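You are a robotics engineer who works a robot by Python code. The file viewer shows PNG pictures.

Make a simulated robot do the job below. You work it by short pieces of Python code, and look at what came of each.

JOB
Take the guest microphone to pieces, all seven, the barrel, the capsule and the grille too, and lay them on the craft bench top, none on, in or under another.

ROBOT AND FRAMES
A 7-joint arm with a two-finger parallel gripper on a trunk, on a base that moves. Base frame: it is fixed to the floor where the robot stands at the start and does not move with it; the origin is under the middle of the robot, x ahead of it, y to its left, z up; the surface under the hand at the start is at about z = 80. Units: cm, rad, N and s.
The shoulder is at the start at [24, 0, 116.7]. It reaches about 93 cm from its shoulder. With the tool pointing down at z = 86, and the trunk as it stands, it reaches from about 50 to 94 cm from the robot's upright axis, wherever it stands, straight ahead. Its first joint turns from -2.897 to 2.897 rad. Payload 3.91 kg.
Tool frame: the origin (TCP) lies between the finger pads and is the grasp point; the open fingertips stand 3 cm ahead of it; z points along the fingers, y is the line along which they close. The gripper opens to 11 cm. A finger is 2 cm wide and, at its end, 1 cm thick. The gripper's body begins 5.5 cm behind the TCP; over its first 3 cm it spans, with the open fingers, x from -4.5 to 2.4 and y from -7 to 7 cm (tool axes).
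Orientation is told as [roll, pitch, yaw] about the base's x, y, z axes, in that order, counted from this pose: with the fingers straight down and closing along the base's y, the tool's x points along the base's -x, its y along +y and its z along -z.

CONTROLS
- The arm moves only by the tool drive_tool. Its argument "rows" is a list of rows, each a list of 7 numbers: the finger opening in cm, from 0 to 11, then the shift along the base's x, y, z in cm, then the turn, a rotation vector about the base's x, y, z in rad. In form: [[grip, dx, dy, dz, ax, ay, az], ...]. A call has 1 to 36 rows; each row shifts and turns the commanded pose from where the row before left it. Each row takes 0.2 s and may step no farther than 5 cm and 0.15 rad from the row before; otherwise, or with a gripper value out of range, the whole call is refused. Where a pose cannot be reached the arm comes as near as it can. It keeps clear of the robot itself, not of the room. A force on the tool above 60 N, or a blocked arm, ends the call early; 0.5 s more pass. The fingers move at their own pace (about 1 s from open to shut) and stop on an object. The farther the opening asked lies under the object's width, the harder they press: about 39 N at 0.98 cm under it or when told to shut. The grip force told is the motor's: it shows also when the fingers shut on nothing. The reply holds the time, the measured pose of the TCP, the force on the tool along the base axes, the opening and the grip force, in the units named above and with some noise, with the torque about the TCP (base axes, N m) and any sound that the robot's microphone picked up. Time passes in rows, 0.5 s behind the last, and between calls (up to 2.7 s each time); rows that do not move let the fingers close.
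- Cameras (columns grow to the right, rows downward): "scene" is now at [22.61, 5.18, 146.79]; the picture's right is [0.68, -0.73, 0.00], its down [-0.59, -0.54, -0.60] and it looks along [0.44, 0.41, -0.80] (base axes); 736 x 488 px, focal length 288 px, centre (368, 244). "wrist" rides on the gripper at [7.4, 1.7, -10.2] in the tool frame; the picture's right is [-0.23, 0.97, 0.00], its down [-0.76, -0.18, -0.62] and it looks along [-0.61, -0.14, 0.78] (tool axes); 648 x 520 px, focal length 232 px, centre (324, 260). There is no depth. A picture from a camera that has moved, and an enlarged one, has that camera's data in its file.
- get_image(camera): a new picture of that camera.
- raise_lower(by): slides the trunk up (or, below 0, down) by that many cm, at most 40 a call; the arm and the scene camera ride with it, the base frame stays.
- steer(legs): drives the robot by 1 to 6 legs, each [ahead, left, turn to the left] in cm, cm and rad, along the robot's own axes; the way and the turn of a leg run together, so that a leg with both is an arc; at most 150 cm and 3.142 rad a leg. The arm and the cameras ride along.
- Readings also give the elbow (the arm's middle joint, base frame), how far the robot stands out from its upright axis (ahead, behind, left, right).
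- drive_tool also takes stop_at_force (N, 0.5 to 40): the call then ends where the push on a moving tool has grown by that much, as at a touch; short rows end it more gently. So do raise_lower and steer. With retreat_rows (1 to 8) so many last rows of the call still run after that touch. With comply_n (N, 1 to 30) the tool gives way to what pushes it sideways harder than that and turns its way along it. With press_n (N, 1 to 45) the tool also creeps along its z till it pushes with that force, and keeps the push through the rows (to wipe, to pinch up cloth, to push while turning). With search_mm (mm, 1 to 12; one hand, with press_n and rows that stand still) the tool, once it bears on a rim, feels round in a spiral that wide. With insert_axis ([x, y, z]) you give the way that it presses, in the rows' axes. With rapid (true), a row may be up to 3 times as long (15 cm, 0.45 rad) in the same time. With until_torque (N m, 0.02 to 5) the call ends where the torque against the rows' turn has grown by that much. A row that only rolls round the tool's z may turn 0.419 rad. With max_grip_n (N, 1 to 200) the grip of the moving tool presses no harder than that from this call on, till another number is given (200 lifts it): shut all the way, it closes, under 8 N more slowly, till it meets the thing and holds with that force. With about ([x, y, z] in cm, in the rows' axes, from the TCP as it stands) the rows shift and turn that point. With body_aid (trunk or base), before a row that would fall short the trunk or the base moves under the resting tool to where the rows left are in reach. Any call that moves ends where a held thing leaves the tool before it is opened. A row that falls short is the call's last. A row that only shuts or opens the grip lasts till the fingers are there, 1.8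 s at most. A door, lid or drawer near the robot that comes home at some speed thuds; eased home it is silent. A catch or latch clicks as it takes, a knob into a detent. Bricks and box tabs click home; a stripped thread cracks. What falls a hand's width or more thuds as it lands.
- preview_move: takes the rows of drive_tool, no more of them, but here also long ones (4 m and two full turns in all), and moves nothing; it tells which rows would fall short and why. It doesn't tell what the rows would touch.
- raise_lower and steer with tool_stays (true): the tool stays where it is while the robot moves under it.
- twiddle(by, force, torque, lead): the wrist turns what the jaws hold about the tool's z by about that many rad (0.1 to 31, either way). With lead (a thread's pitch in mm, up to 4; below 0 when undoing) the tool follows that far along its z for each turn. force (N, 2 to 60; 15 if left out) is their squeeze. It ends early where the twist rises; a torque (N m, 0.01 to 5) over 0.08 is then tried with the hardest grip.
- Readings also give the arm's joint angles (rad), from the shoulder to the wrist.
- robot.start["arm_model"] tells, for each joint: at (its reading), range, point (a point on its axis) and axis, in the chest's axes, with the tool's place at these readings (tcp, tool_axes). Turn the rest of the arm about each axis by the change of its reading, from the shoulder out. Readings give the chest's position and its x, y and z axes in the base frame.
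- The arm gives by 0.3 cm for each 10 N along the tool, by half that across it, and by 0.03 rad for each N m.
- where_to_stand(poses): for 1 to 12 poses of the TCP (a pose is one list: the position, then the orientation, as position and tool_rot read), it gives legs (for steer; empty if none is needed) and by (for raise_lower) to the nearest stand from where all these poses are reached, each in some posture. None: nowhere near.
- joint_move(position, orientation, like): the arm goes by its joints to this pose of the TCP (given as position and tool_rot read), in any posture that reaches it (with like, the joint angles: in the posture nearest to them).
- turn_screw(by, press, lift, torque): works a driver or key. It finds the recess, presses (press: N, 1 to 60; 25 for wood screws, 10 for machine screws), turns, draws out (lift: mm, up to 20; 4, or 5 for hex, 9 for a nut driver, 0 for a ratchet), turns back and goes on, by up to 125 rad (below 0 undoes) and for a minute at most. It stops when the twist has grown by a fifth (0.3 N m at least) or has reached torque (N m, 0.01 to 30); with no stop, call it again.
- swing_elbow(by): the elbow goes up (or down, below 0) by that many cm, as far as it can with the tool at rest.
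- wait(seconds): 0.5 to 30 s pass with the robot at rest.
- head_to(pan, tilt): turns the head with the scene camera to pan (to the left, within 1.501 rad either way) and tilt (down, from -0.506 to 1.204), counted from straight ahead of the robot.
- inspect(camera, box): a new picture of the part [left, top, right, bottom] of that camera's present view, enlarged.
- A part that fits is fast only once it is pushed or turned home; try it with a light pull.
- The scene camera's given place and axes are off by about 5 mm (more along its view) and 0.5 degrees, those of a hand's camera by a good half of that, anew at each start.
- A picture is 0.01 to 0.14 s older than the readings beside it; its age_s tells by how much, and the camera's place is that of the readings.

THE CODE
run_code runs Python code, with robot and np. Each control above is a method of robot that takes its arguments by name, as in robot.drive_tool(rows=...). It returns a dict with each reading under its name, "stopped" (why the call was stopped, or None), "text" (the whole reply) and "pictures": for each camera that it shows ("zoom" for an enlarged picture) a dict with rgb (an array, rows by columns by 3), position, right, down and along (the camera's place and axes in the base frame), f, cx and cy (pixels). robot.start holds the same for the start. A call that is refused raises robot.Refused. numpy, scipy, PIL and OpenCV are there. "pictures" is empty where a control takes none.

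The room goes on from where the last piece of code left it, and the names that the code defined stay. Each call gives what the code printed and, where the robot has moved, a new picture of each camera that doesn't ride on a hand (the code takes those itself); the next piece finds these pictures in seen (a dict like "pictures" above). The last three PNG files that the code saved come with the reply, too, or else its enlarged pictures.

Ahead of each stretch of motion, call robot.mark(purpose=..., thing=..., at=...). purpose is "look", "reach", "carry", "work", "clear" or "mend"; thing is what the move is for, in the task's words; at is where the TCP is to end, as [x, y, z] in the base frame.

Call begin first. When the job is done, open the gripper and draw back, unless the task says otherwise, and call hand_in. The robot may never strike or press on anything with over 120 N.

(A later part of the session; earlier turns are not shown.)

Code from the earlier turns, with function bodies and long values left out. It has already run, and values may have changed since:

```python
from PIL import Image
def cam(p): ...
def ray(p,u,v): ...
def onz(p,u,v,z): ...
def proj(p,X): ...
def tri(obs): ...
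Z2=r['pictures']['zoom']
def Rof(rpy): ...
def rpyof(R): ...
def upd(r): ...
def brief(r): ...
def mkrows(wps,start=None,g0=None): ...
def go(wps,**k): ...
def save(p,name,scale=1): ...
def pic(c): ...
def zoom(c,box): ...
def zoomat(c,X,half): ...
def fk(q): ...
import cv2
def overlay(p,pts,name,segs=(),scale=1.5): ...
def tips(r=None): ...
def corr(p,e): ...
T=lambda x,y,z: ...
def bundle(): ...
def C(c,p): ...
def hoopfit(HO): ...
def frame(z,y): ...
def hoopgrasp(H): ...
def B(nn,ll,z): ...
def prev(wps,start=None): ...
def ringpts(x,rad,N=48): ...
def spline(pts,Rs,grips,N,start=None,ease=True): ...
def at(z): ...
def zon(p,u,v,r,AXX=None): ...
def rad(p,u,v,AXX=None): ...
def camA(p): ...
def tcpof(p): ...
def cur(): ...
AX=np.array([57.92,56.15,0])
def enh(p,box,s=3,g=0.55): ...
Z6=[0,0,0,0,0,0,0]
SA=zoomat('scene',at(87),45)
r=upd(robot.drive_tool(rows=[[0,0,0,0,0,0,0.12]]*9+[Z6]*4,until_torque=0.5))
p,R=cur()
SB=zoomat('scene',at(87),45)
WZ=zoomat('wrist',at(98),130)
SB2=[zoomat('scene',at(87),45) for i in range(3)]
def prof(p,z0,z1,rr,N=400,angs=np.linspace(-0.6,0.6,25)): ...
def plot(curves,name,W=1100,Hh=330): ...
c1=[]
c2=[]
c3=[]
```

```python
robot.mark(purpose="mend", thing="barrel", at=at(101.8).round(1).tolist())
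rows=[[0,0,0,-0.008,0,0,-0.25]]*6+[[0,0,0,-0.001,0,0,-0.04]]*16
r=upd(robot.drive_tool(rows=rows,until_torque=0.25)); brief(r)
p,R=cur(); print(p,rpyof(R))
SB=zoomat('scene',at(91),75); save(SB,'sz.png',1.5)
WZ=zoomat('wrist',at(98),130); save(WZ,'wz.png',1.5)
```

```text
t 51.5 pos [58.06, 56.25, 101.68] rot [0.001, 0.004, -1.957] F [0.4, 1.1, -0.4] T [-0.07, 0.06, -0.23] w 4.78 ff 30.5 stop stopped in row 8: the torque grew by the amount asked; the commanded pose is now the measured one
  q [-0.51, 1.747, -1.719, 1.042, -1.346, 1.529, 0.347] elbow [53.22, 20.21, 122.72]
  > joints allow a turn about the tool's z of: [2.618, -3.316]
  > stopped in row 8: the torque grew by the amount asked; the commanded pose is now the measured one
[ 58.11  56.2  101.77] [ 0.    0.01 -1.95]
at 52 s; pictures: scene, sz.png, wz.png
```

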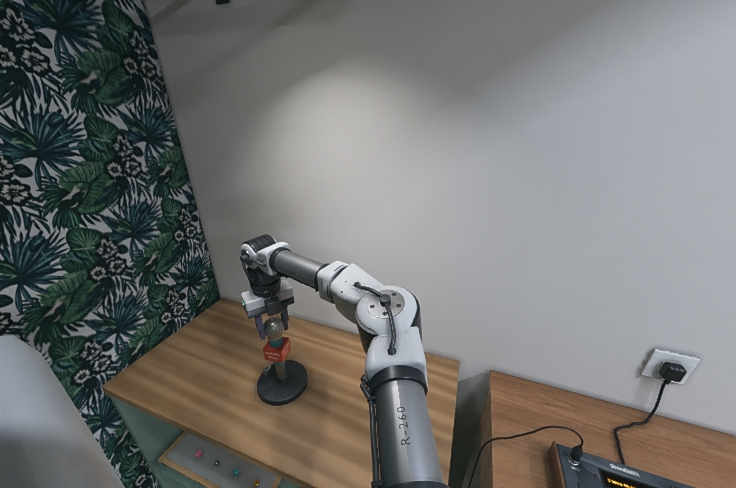

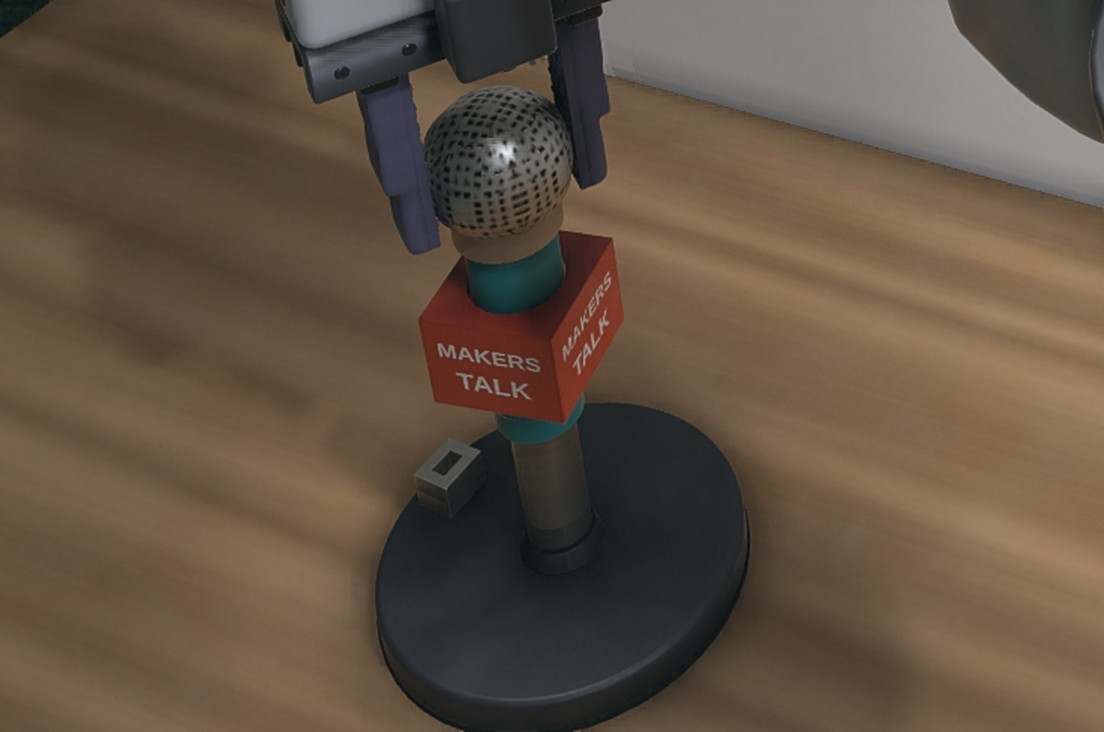

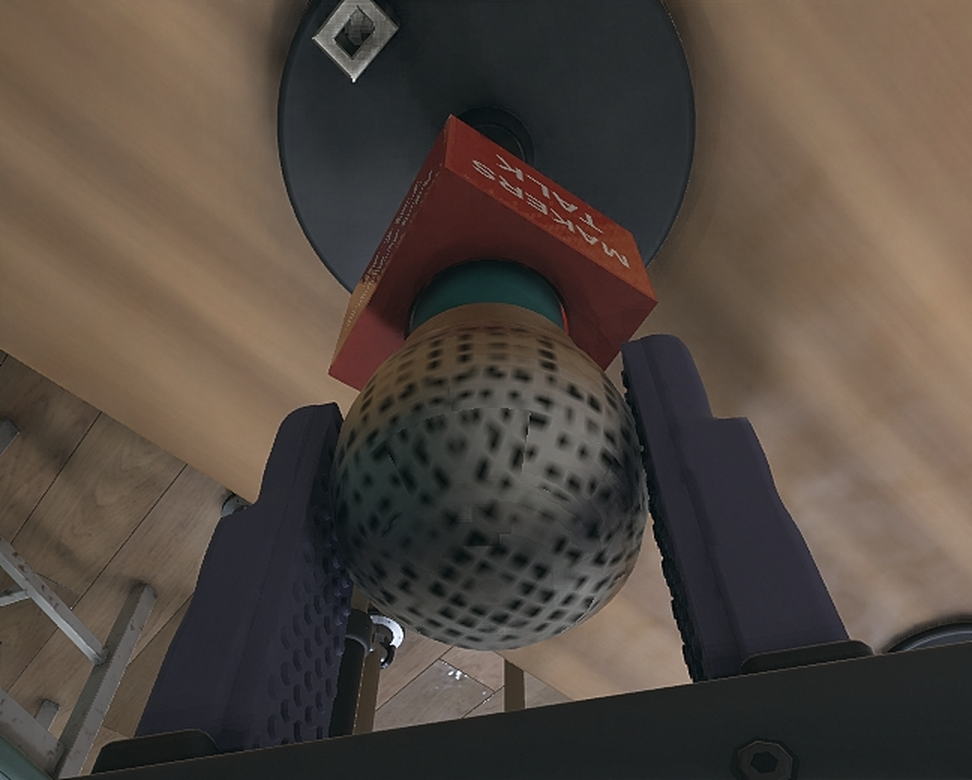

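```python
def flagang(z=95.6):
    W=pic('wrist'); return W
for i in range(4):
    r=upd(robot.drive_tool(rows=[[0,0,0,0,0,0,-0.03]]*2))
    print(r['tool_rot'],r['ft_torque'],r['contact_force'],r['gripper_width'],r['stopped'],[l for l in r['text'].split('\n') if 'heard' in l])
    if r['ft_torque'][2]>0.42: break
p,R=cur(); print(p,rpyof(R))
SB=zoomat('scene',at(91),75); save(SB,'sz.png',1.5)
WZ=zoomat('wrist',at(98),130); save(WZ,'wz.png',1.5)
```

```text
[-0.001, 0.003, -1.996] [0.0, -0.01, 0.24] [-0.3, 0.0, -3.9] 4.78 None []
[0.003, 0.004, -2.06] [0.0, -0.01, 0.29] [0.6, 0.0, -4.9] 4.78 None []
[0.001, 0.002, -2.116] [-0.01, 0.05, 0.28] [-0.5, -1.0, -4.6] 4.78 None []
[0.003, 0.005, -2.175] [-0.08, 0.18, 0.28] [0.8, 0.0, -7.1] 4.78 None []
[ 57.99  56.32 101.73] [ 0.    0.   -2.17]
at 54 s; pictures: scene, sz.png, wz.png
```

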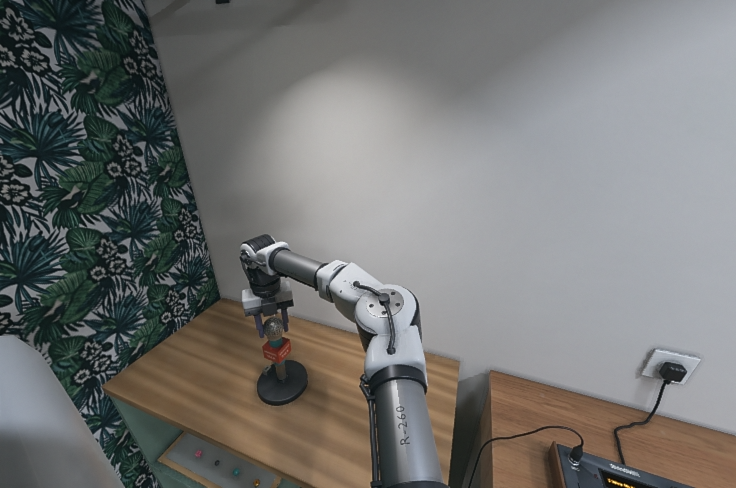

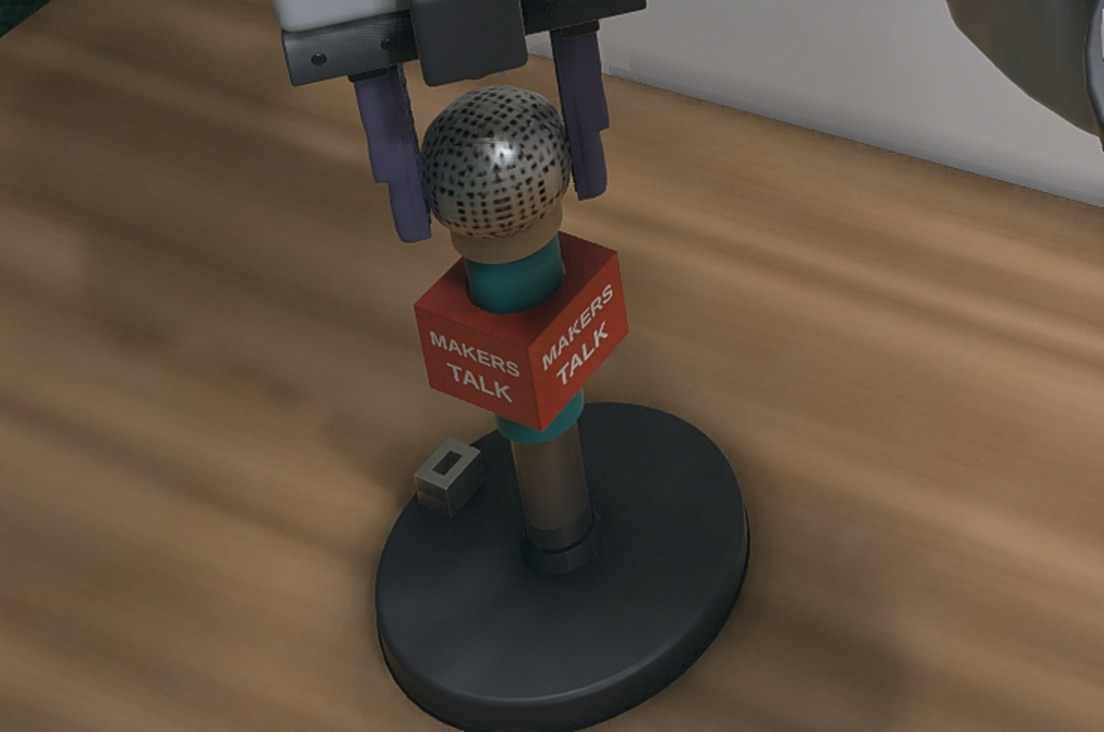

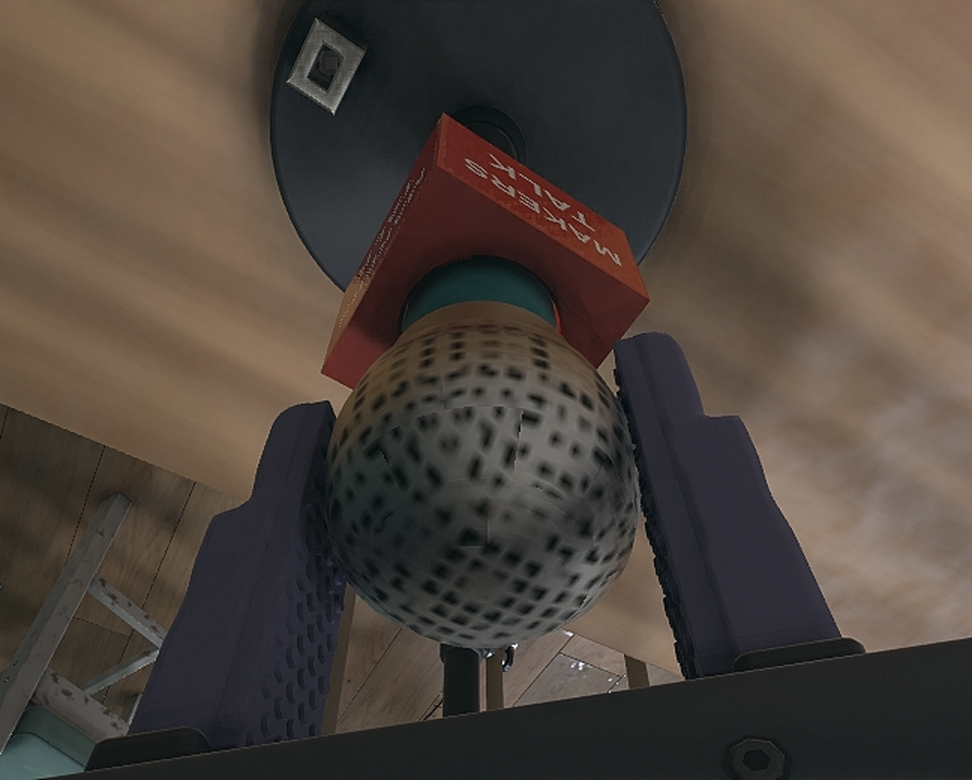

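```python
for i in range(5):
    r=upd(robot.drive_tool(rows=[[0,0,0,-0.09 if i==0 else 0,0,0,-0.025]]*2))
    print(r['tool_rot'],r['ft_torque'],r['contact_force'],r['gripper_width'],r['stopped'],[l for l in r['text'].split('\n') if 'heard' in l])
    if r['ft_torque'][2]>0.42: break
p,R=cur(); print(p,rpyof(R))
SB=zoomat('scene',at(91),75); save(SB,'sz.png',1.5)
WZ=zoomat('wrist',at(98),130); save(WZ,'wz.png',1.5)
```

```text
[0.001, 0.003, -2.208] [0.02, -0.03, 0.9] [1.3, 0.4, -3.1] 4.78 None []
[ 58.11  56.26 101.81] [ 0.    0.   -2.21]
at 55 s; pictures: scene, sz.png, wz.png
```

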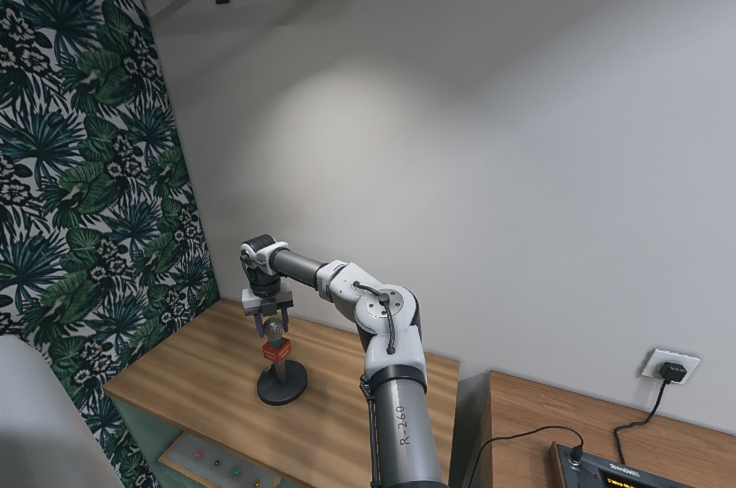

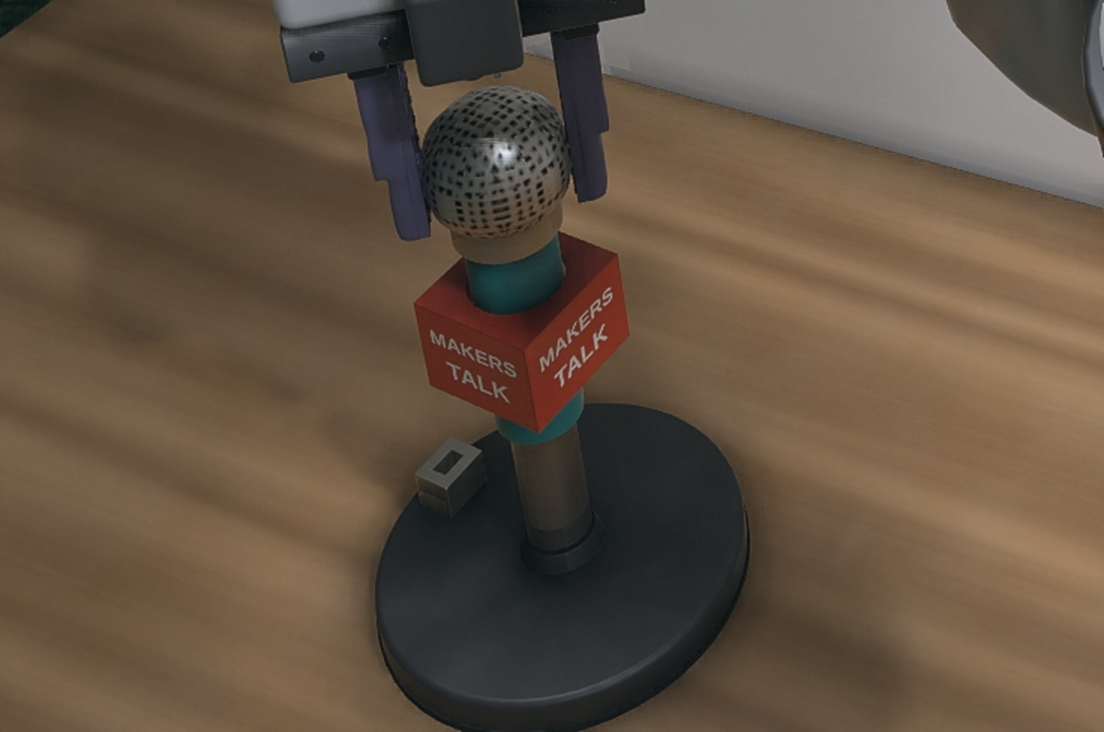

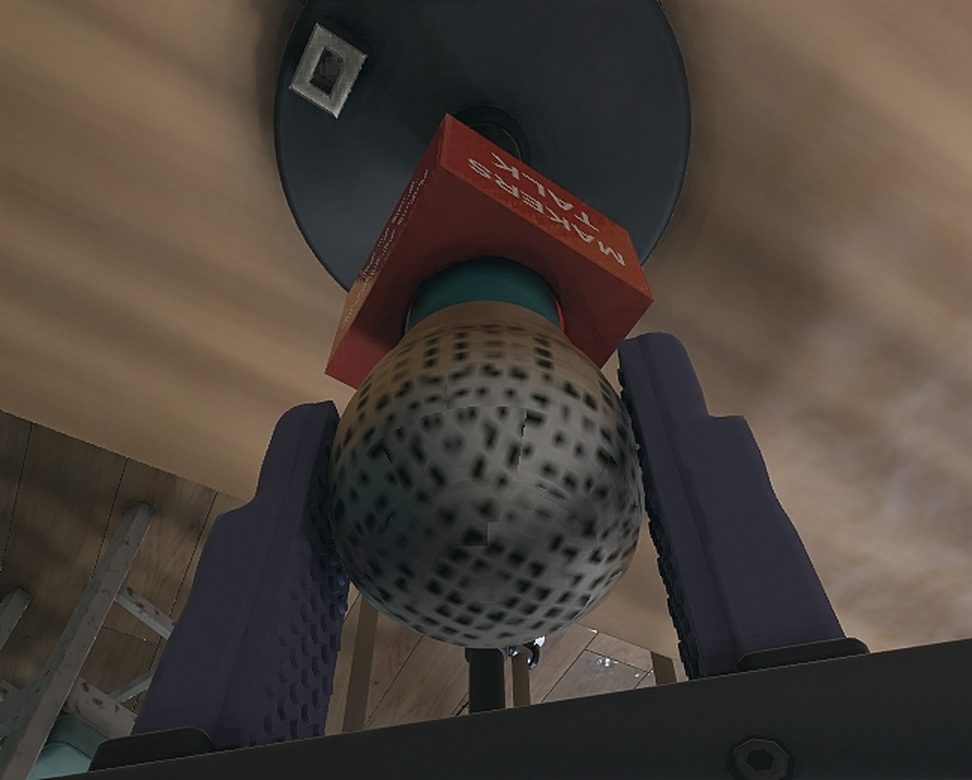

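```python
robot.mark(purpose="work", thing="grille", at=at(101.8).round(1).tolist())
def heard(r): return [l for l in r['text'].split('\n') if 'heard' in l]
Wref=zoom('wrist',[194,150,454,360])
for d in (0.015,0.01,0.02,0.04):
    r=upd(robot.drive_tool(rows=[[0,0,0,0,0,0,d]]*2))
    print(r['tool_rot'],r['ft_torque'],r['contact_force'],r['gripper_width'],r['stopped'],heard(r))
p,R=cur(); print(p,rpyof(R))
Wn=zoom('wrist',[194,150,454,360])
Image.fromarray(np.hstack([Wref['rgb'][:,100:550],Wn['rgb'][:,100:550]])).resize((1350,780)).save('a.png')
```

```text
[0.002, 0.008, -2.205] [0.05, -0.01, 0.12] [1.8, 1.6, -2.6] 4.78 None []
[0.0, 0.004, -2.194] [0.0, -0.06, -0.3] [1.0, 1.0, -2.7] 4.78 None []
[0.003, 0.007, -2.154] [0.02, 0.01, -0.28] [3.0, 1.8, -3.0] 4.78 None []
[0.002, 0.005, -2.083] [-0.03, 0.03, -0.26] [0.3, 0.9, -1.9] 4.78 None []
[ 58.06  56.22 101.76] [ 0.    0.   -2.08]
at 58 s; pictures: scene, a.png
```

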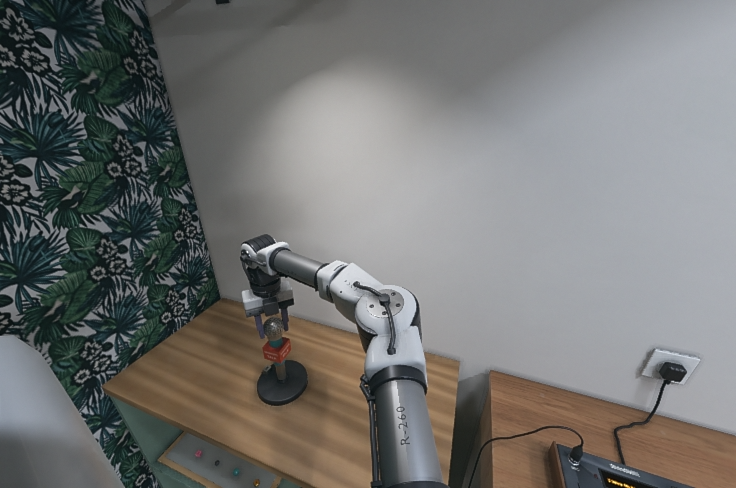

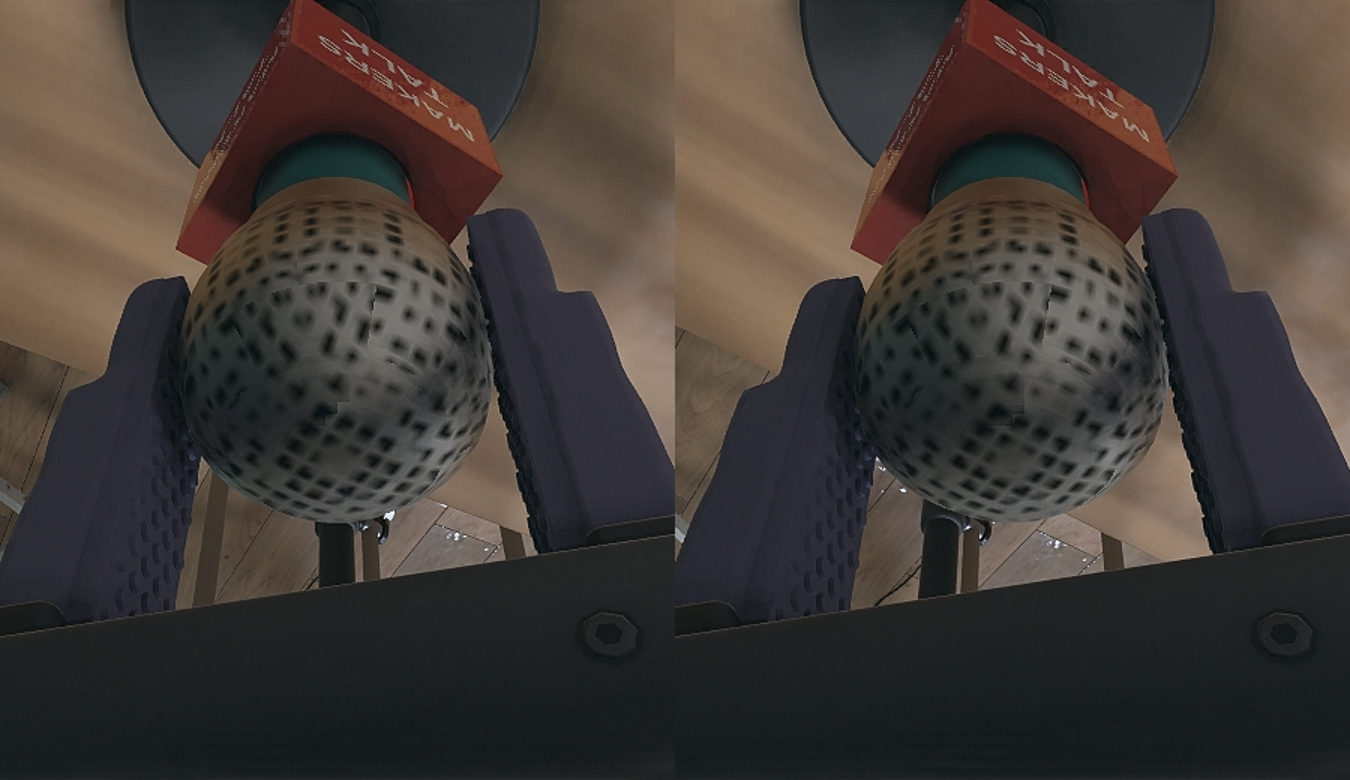

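```python
SA=zoomat('scene',at(96),45)
r=upd(robot.drive_tool(rows=[[0,0,0,-0.11,0,0,-0.018]]*5+[Z6]*3)); brief(r)
p,R=cur(); print(p,rpyof(R))
SB=zoomat('scene',at(96),45)
Wref=zoom('wrist',[194,150,454,360])
r=upd(robot.drive_tool(rows=[[0,0,0,0,0,0,0.035]]*5)); brief(r)
p,R=cur(); print(p,rpyof(R))
Wn=zoom('wrist',[194,150,454,360])
Image.fromarray(np.hstack([Wref['rgb'][:,100:550],Wn['rgb'][:,100:550]])).resize((1350,780)).save('a.png')
Image.fromarray(np.hstack([enh(SA,(220,0,520,488),1.8,0.7),enh(SB,(220,0,520,488),1.8,0.7)])).save('b.png')
```

```text
t 59.2 pos [58.05, 56.23, 101.67] rot [-0.001, 0.008, -2.146] F [1.3, 2.3, 8.8] T [-0.09, 0.05, 0.29] w 4.78 ff 30.7 stop None
  q [-0.51, 1.752, -1.728, 1.044, -1.339, 1.522, 0.539] elbow [53.39, 20.64, 122.7]
  > mean force: [0.79, 2.59, 9.25]
  > joints allow a turn about the tool's z of: [2.443, -3.491]
[ 58.19  56.32 101.71] [ 0.    0.01 -2.15]
t 60.5 pos [58.03, 56.26, 101.67] rot [0.003, 0.008, -1.992] F [1.9, 0.6, 9.2] T [-0.12, 0.03, -0.27] w 4.78 ff 30.4 stop None
  q [-0.513, 1.747, -1.723, 1.04, -1.347, 1.529, 0.386] elbow [53.03, 20.26, 122.52]
  > joints allow a turn about the tool's z of: [2.618, -3.316]
[ 57.99  56.23 101.7 ] [ 0.    0.01 -1.99]
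at 60 s; pictures: scene, a.png, b.png
```

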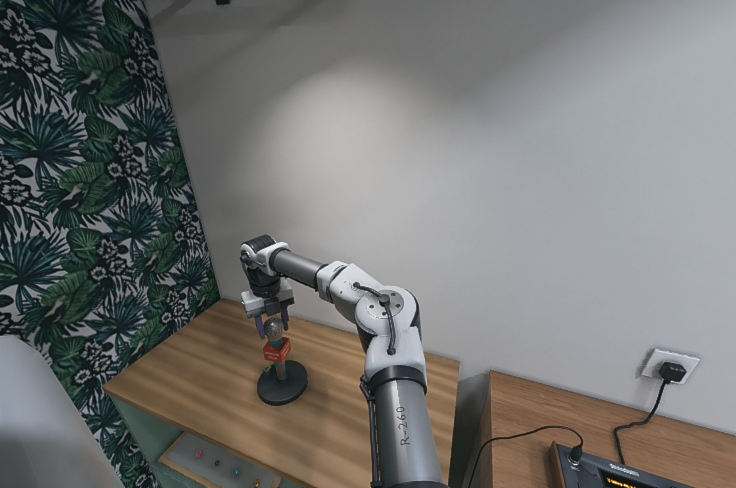

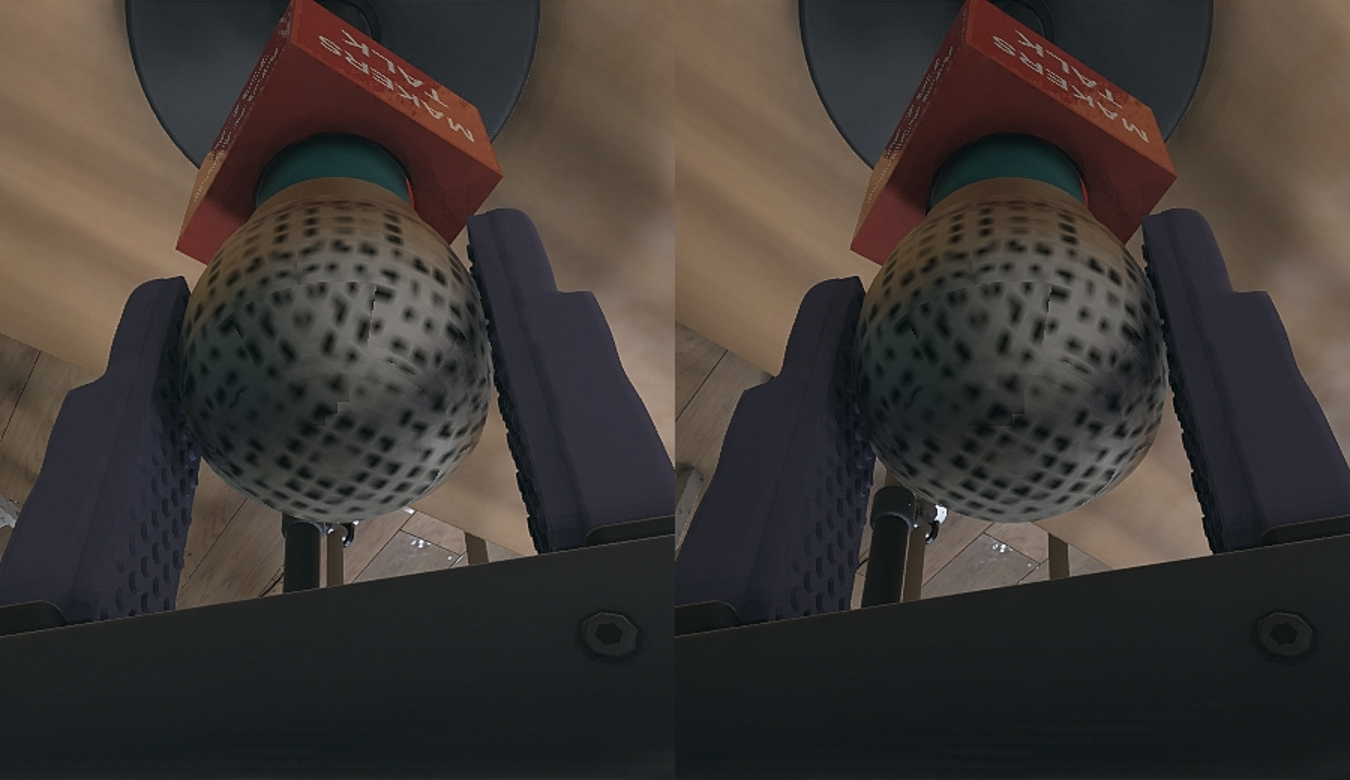

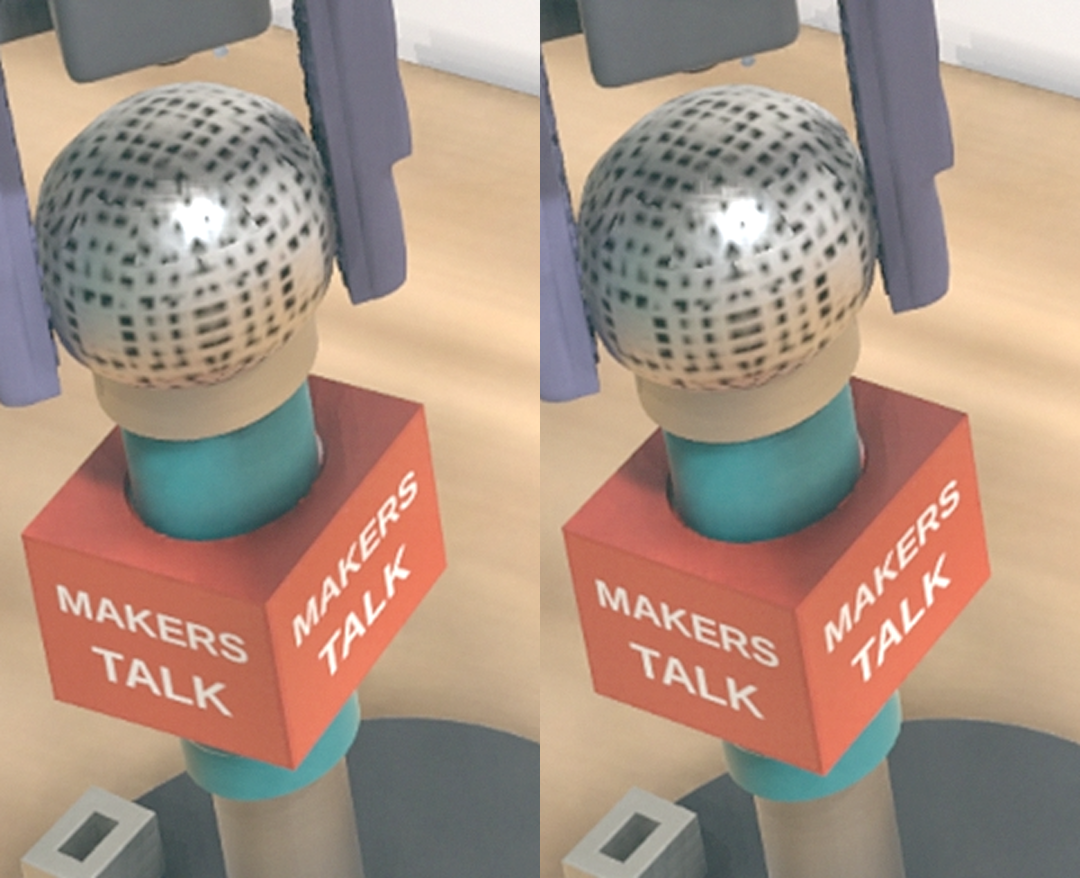

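```python
NOW=[zoomat('scene',at(87),45) for i in range(8)]
def unwrap(ps,rr,z0,z1,N=500,M=260):
    out=[]
    for p in ps:
        s=C('s',p); d=np.array(s['position'])[:2]-AX[:2]; a0=np.arctan2(d[1],d[0])
        an,zs=np.meshgrid(a0+np.linspace(-1.3,1.3,M),np.linspace(z1,z0,N))
        X=np.stack([AX[0]+rr*np.cos(an),AX[1]+rr*np.sin(an),zs],-1)-s['position']
        zz=X@s['along']; u=s['cx']+s['f']*(X@s['right'])/zz; v=s['cy']+s['f']*(X@s['down'])/zz
        out.append(cv2.remap(p['rgb'].astype(np.float32).mean(2),u.astype(np.float32),v.astype(np.float32),cv2.INTER_CUBIC))
    m=np.mean(out,0); h=cv2.GaussianBlur(m,(0,0),1.5)-cv2.GaussianBlur(m,(0,0),12)
    return (128+h*35).clip(0,255).astype(np.uint8)
Image.fromarray(np.hstack([unwrap(NOW[:4],1.15,82,90),unwrap(NOW[4:],1.15,82,90),unwrap(SB2,1.15,82,90)])).resize((1170,750)).save('a.png')
save(NOW[0],'b.png',1.5)
save(zoom('scene',[120,400,320,488]),'c.png',1.5)
```

```text
at 60 s; pictures: a.png, b.png, c.png
```

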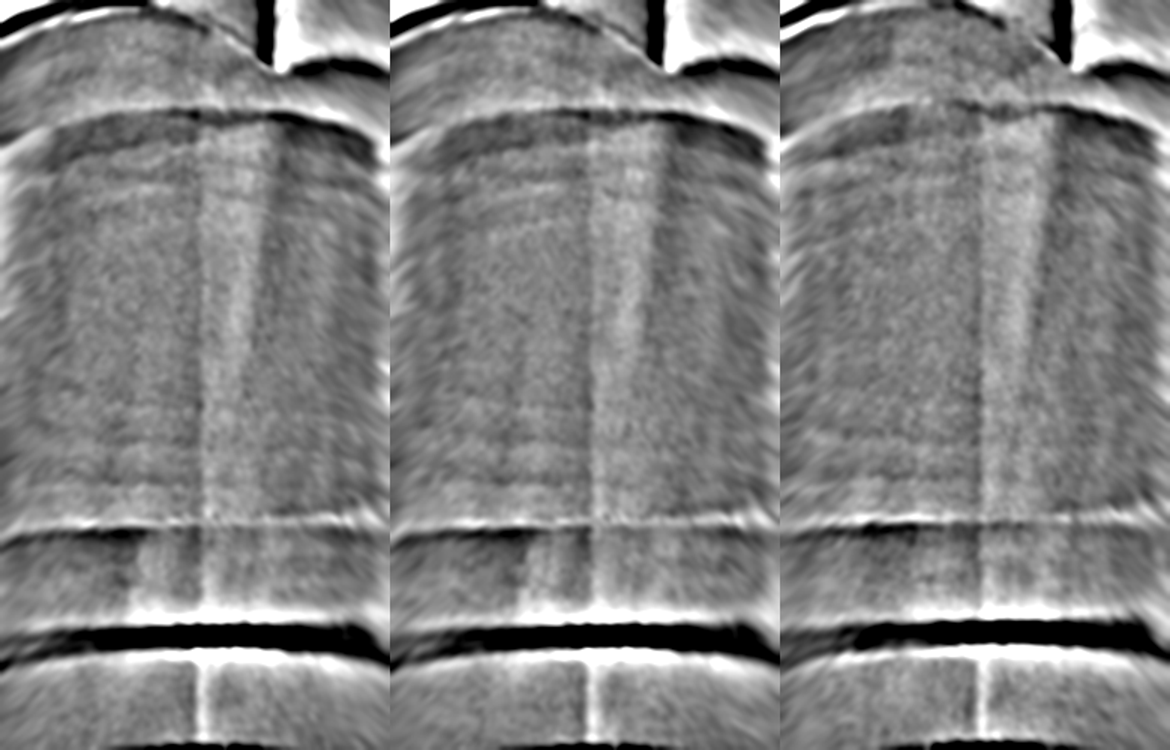

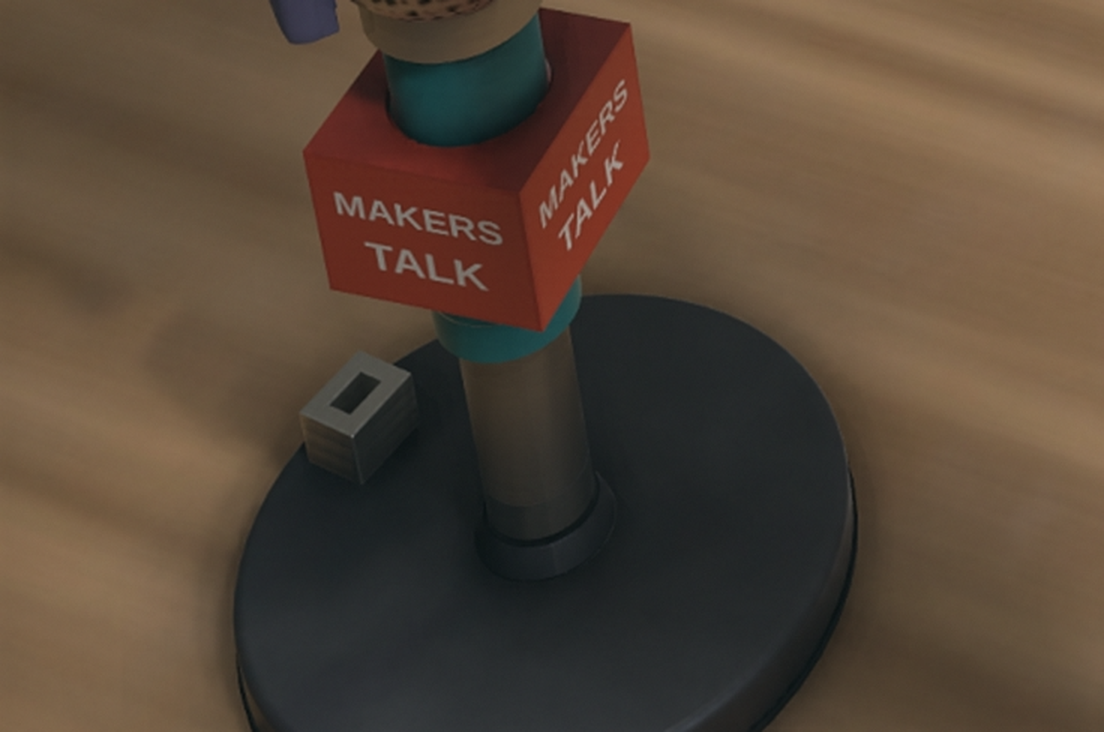

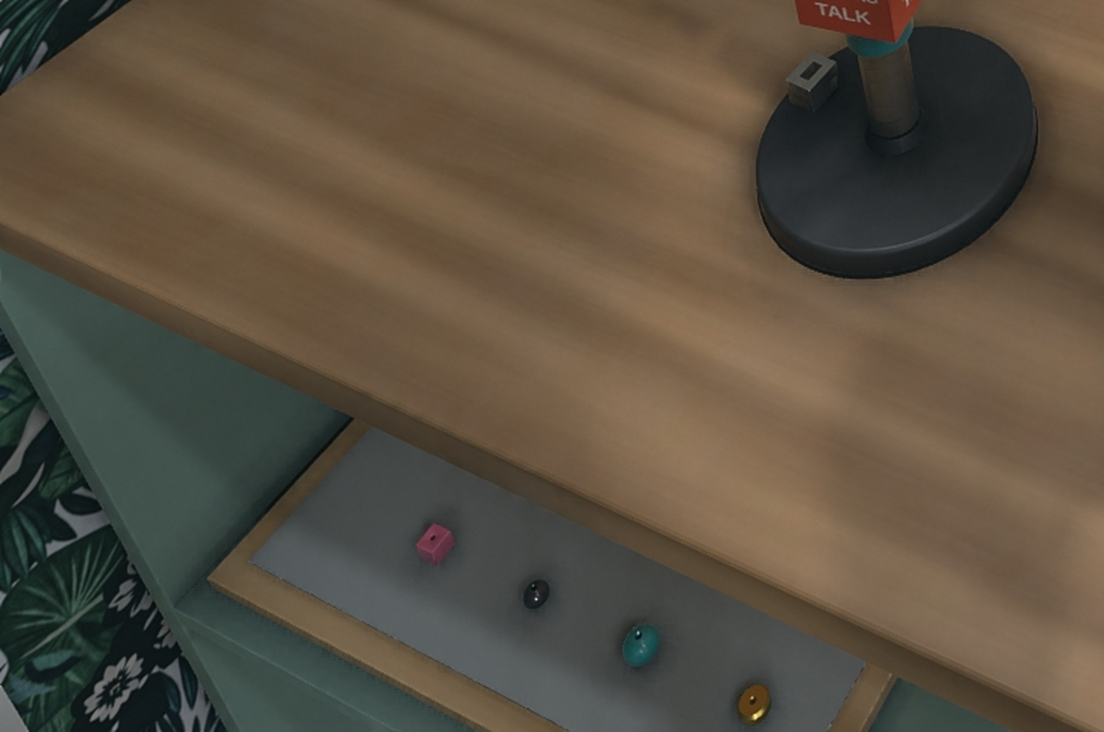

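```python
r=upd(robot.drive_tool(rows=[[0,0,0,0.09,0,0,-0.055]]*3,until_torque=0.7)); brief(r)
Wref=zoom('wrist',[194,150,454,360])
r=upd(robot.drive_tool(rows=[[0,0,0,0,0,0,0.6],Z6],rapid=True)); brief(r)
p,R=cur(); print(p,rpyof(R))
Wn=zoom('wrist',[194,150,454,360])
Image.fromarray(np.hstack([Wref['rgb'][:,100:550],Wn['rgb'][:,100:550]])).resize((1350,780)).save('a.png')
```

```text
t 61.4 pos [58.02, 56.24, 101.67] rot [0.006, 0.007, -2.138] F [4.0, 0.9, 5.1] T [-0.05, 0.02, 0.31] w 4.78 ff 30.9 stop None
  q [-0.511, 1.754, -1.73, 1.045, -1.342, 1.524, 0.534] elbow [53.55, 20.48, 123.06]
  > joints allow a turn about the tool's z of: [2.443, -3.491]
Traceback (most recent call last):
  File "code39", line 3, in <module>
    r=upd(robot.drive_tool(rows=[[0,0,0,0,0,0,0.6],Z6],rapid=True)); brief(r)
          ~~~~~~~~~~~~~~~~^^^^^^^^^^^^^^^^^^^^^^^^^^^^^^^^^^^^^^^^
Refused: row 1 steps farther than a row can; nothing moved
at 61 s; pictures: scene, 210_zoom.png
```

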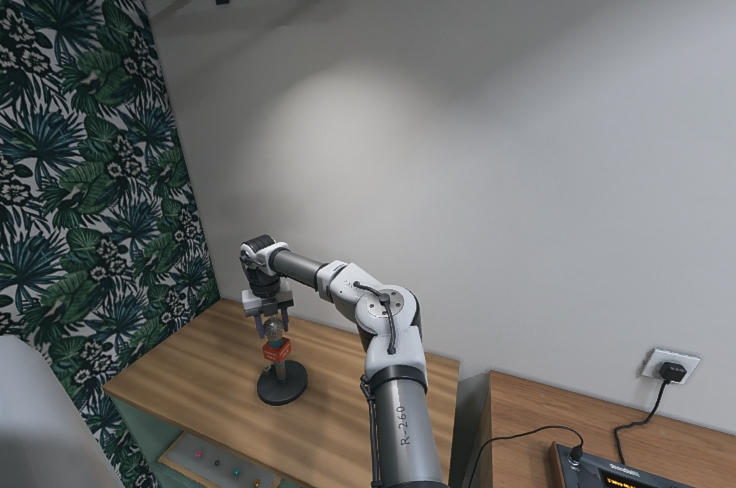

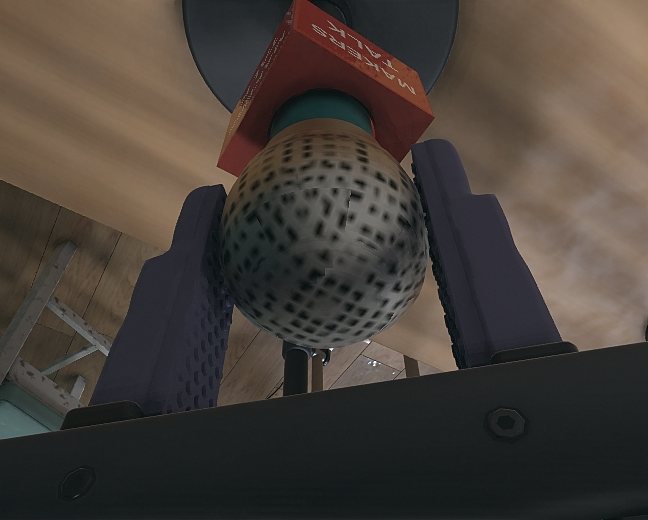

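```python
r=upd(robot.drive_tool(rows=[[0,0,0,0.1,0,0,0.44]],rapid=True)); brief(r)
p,R=cur(); print(p,rpyof(R))
Wn=zoom('wrist',[194,150,454,360])
Image.fromarray(np.hstack([Wref['rgb'][:,100:550],Wn['rgb'][:,100:550]])).resize((1350,780)).save('a.png')
```

```text
t 62.2 pos [58.06, 56.27, 101.7] rot [0.005, 0.007, -1.707] F [0.8, 0.6, 2.9] T [-0.05, -0.05, -0.09] w 4.78 ff 30.8 stop None
  q [-0.51, 1.74, -1.707, 1.044, -1.361, 1.536, 0.105] elbow [53.49, 20.24, 122.65]
  > joints allow a turn about the tool's z of: [2.967, -2.967]
[ 57.98  56.24 101.65] [ 0.    0.01 -1.71]
at 62 s; pictures: scene, a.png
```

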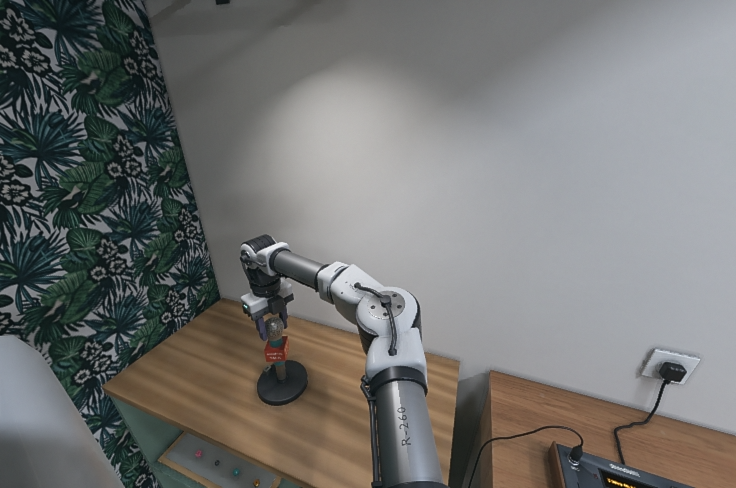

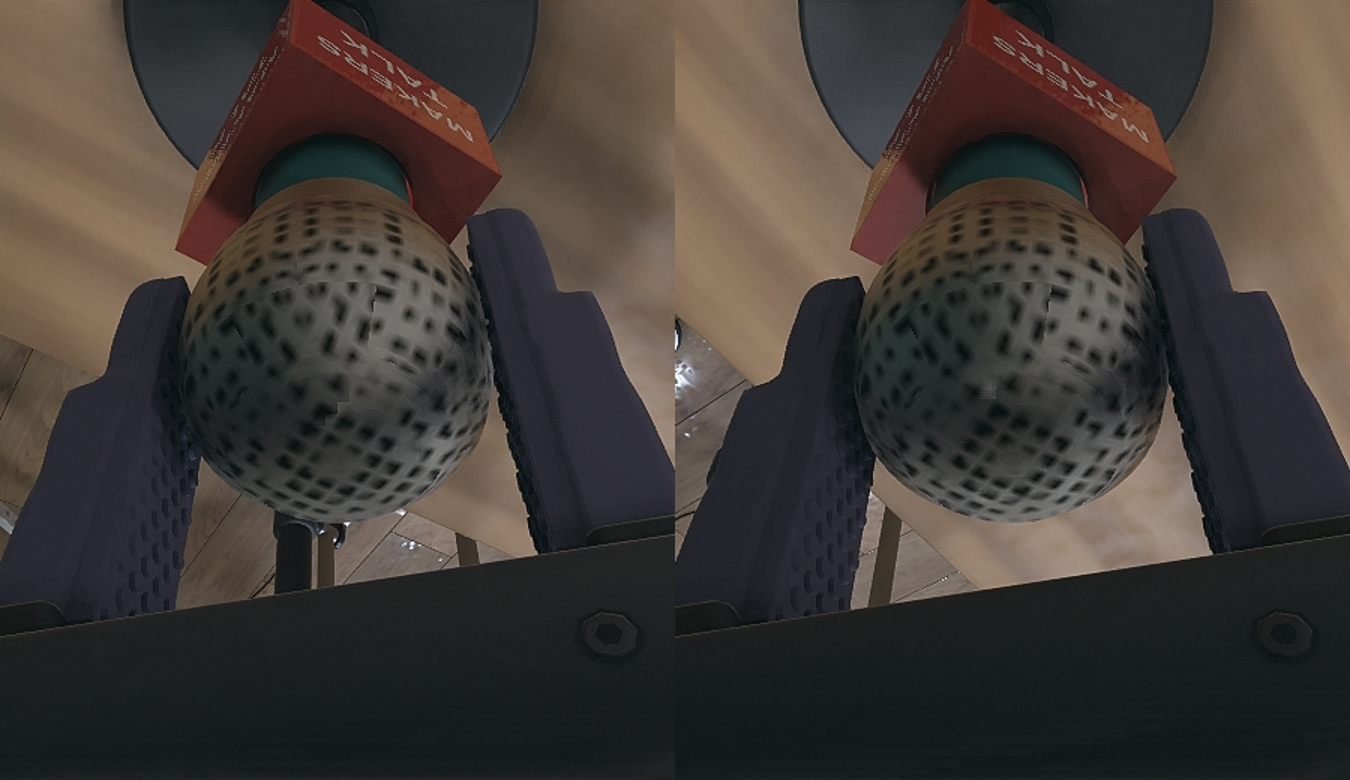

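```python
NOW2=[zoomat('scene',at(87),45) for i in range(12)]
def unwrapf(ps,rr,z0,z1,N=500,M=260,ax=None):
    out=[]; ax=AX if ax is None else ax
    for p in ps:
        s=C('s',p); d=np.array(s['position'])[:2]-ax[:2]; a0=np.arctan2(d[1],d[0])
        an,zs=np.meshgrid(a0+np.linspace(-1.3,1.3,M),np.linspace(z1,z0,N))
        X=np.stack([ax[0]+rr*np.cos(an),ax[1]+rr*np.sin(an),zs],-1)-s['position']
        zz=X@s['along']; u=s['cx']+s['f']*(X@s['right'])/zz; v=s['cy']+s['f']*(X@s['down'])/zz
        out.append(cv2.remap(p['rgb'].astype(np.float32).mean(2),u.astype(np.float32),v.astype(np.float32),cv2.INTER_CUBIC))
    m=np.mean(out,0); m=cv2.GaussianBlur(m,(0,0),sigmaX=4,sigmaY=1.5); return m-cv2.GaussianBlur(m,(0,0),sigmaX=0.1,sigmaY=10)
ua,ub,uc=unwrapf(NOW,1.15,82,90),unwrapf(NOW2,1.15,82,90),unwrapf(SB2+[SB2[0]],1.15,82,90)
ud=unwrapf([Z2],1.15,81.82,89.82)
Image.fromarray((128+np.hstack([ud,ua,ub,uc])*70).clip(0,255).astype(np.uint8)).resize((1560,750)).save('a.png')
tm=ua[110:330,50:170]
cc=cv2.matchTemplate(ub[100:340,:].astype(np.float32),tm.astype(np.float32),cv2.TM_CCOEFF_NORMED)
print(np.unravel_index(cc.argmax(),cc.shape),cc.max(), cc.max(0)[::5].round(2))
```

```text
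(np.int64(9), np.int64(49)) 0.7620195 [0.26 0.27 0.29 0.34 0.41 0.48 0.56 0.64 0.7  0.74 0.76 0.73 0.67 0.61
 0.53 0.45 0.38 0.32 0.27 0.21 0.18 0.21 0.22 0.21 0.19 0.15 0.12 0.16
 0.17]
at 62 s; pictures: a.png
```

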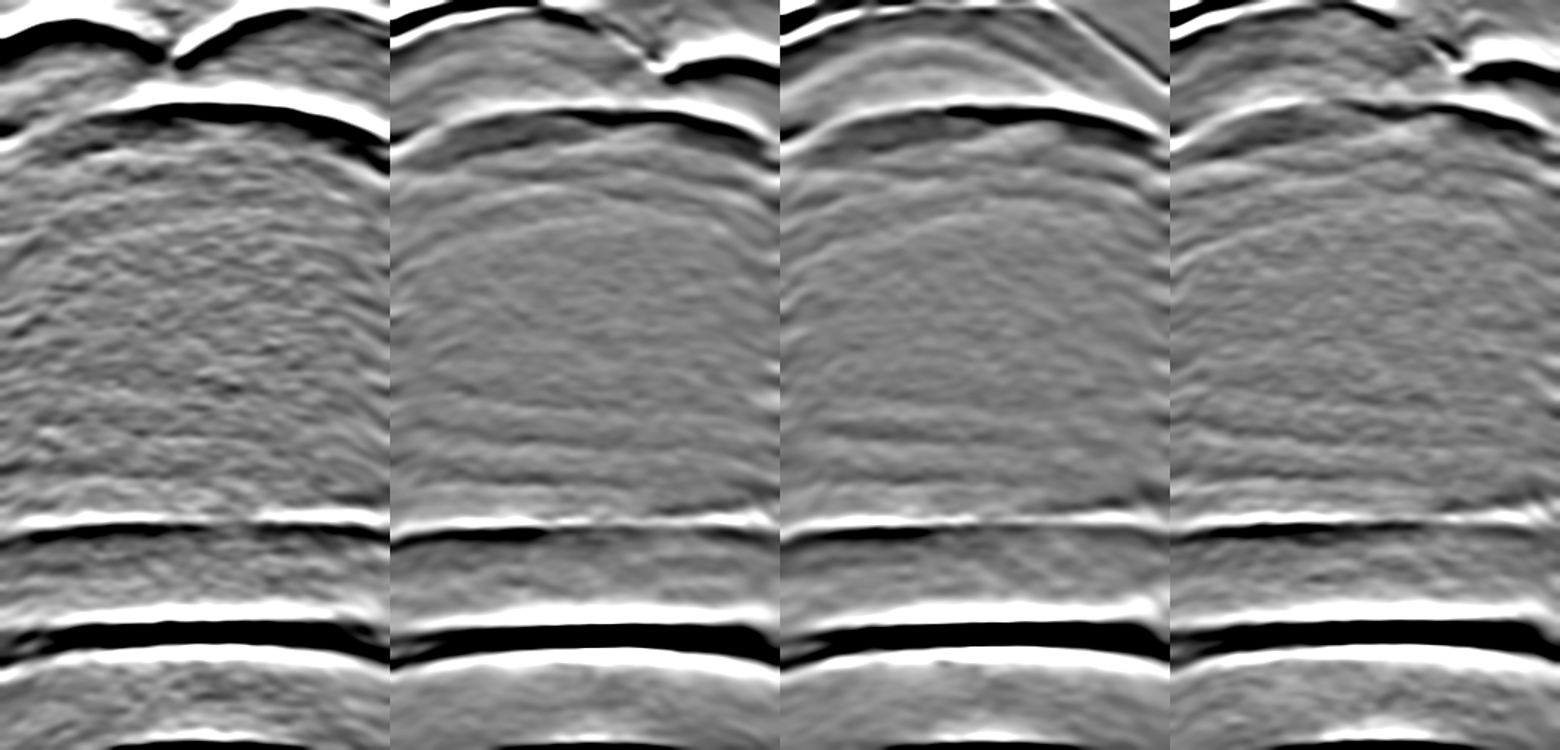

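```python
AX=np.array([58.02,56.2,0])
robot.mark(purpose="reach", thing="flag", at=at(98.05).round(1).tolist())
r=upd(robot.drive_tool(rows=[[8,0,0,0,0,0,0]])); 
p,R=cur(); print(p,rpyof(R))
Rv=Rof([0,0,rpyof(R)[2]])
r=go([(at(99),Rv,8,1.0),(at(98.05),Rv,8,0.3)],stop_at_force=4)
p,R=cur(); print(p,rpyof(R))
SB=zoomat('scene',at(96),60); save(SB,'sz.png',1.5)
Wn=zoom('wrist',[144,110,504,400]); save(Wn,'wz.png',1.5)
```

```text
[ 58.05  56.3  101.55] [ 0.    0.01 -1.71]
t 65.1 pos [58.03, 56.22, 98.08] rot [-0.001, 0.0, -1.708] F [0.6, -0.2, 0.8] T [-0.01, -0.02, 0.02] w 7.95 ff 0.0 stop None
  q [-0.506, 1.693, -1.731, 1.054, -1.382, 1.494, 0.11] elbow [53.73, 20.19, 121.03]
  > joints allow a turn about the tool's z of: [2.967, -2.967]
[58.12 56.14 98.1 ] [-0.   -0.   -1.71]
at 65 s; pictures: scene, sz.png, wz.png
```

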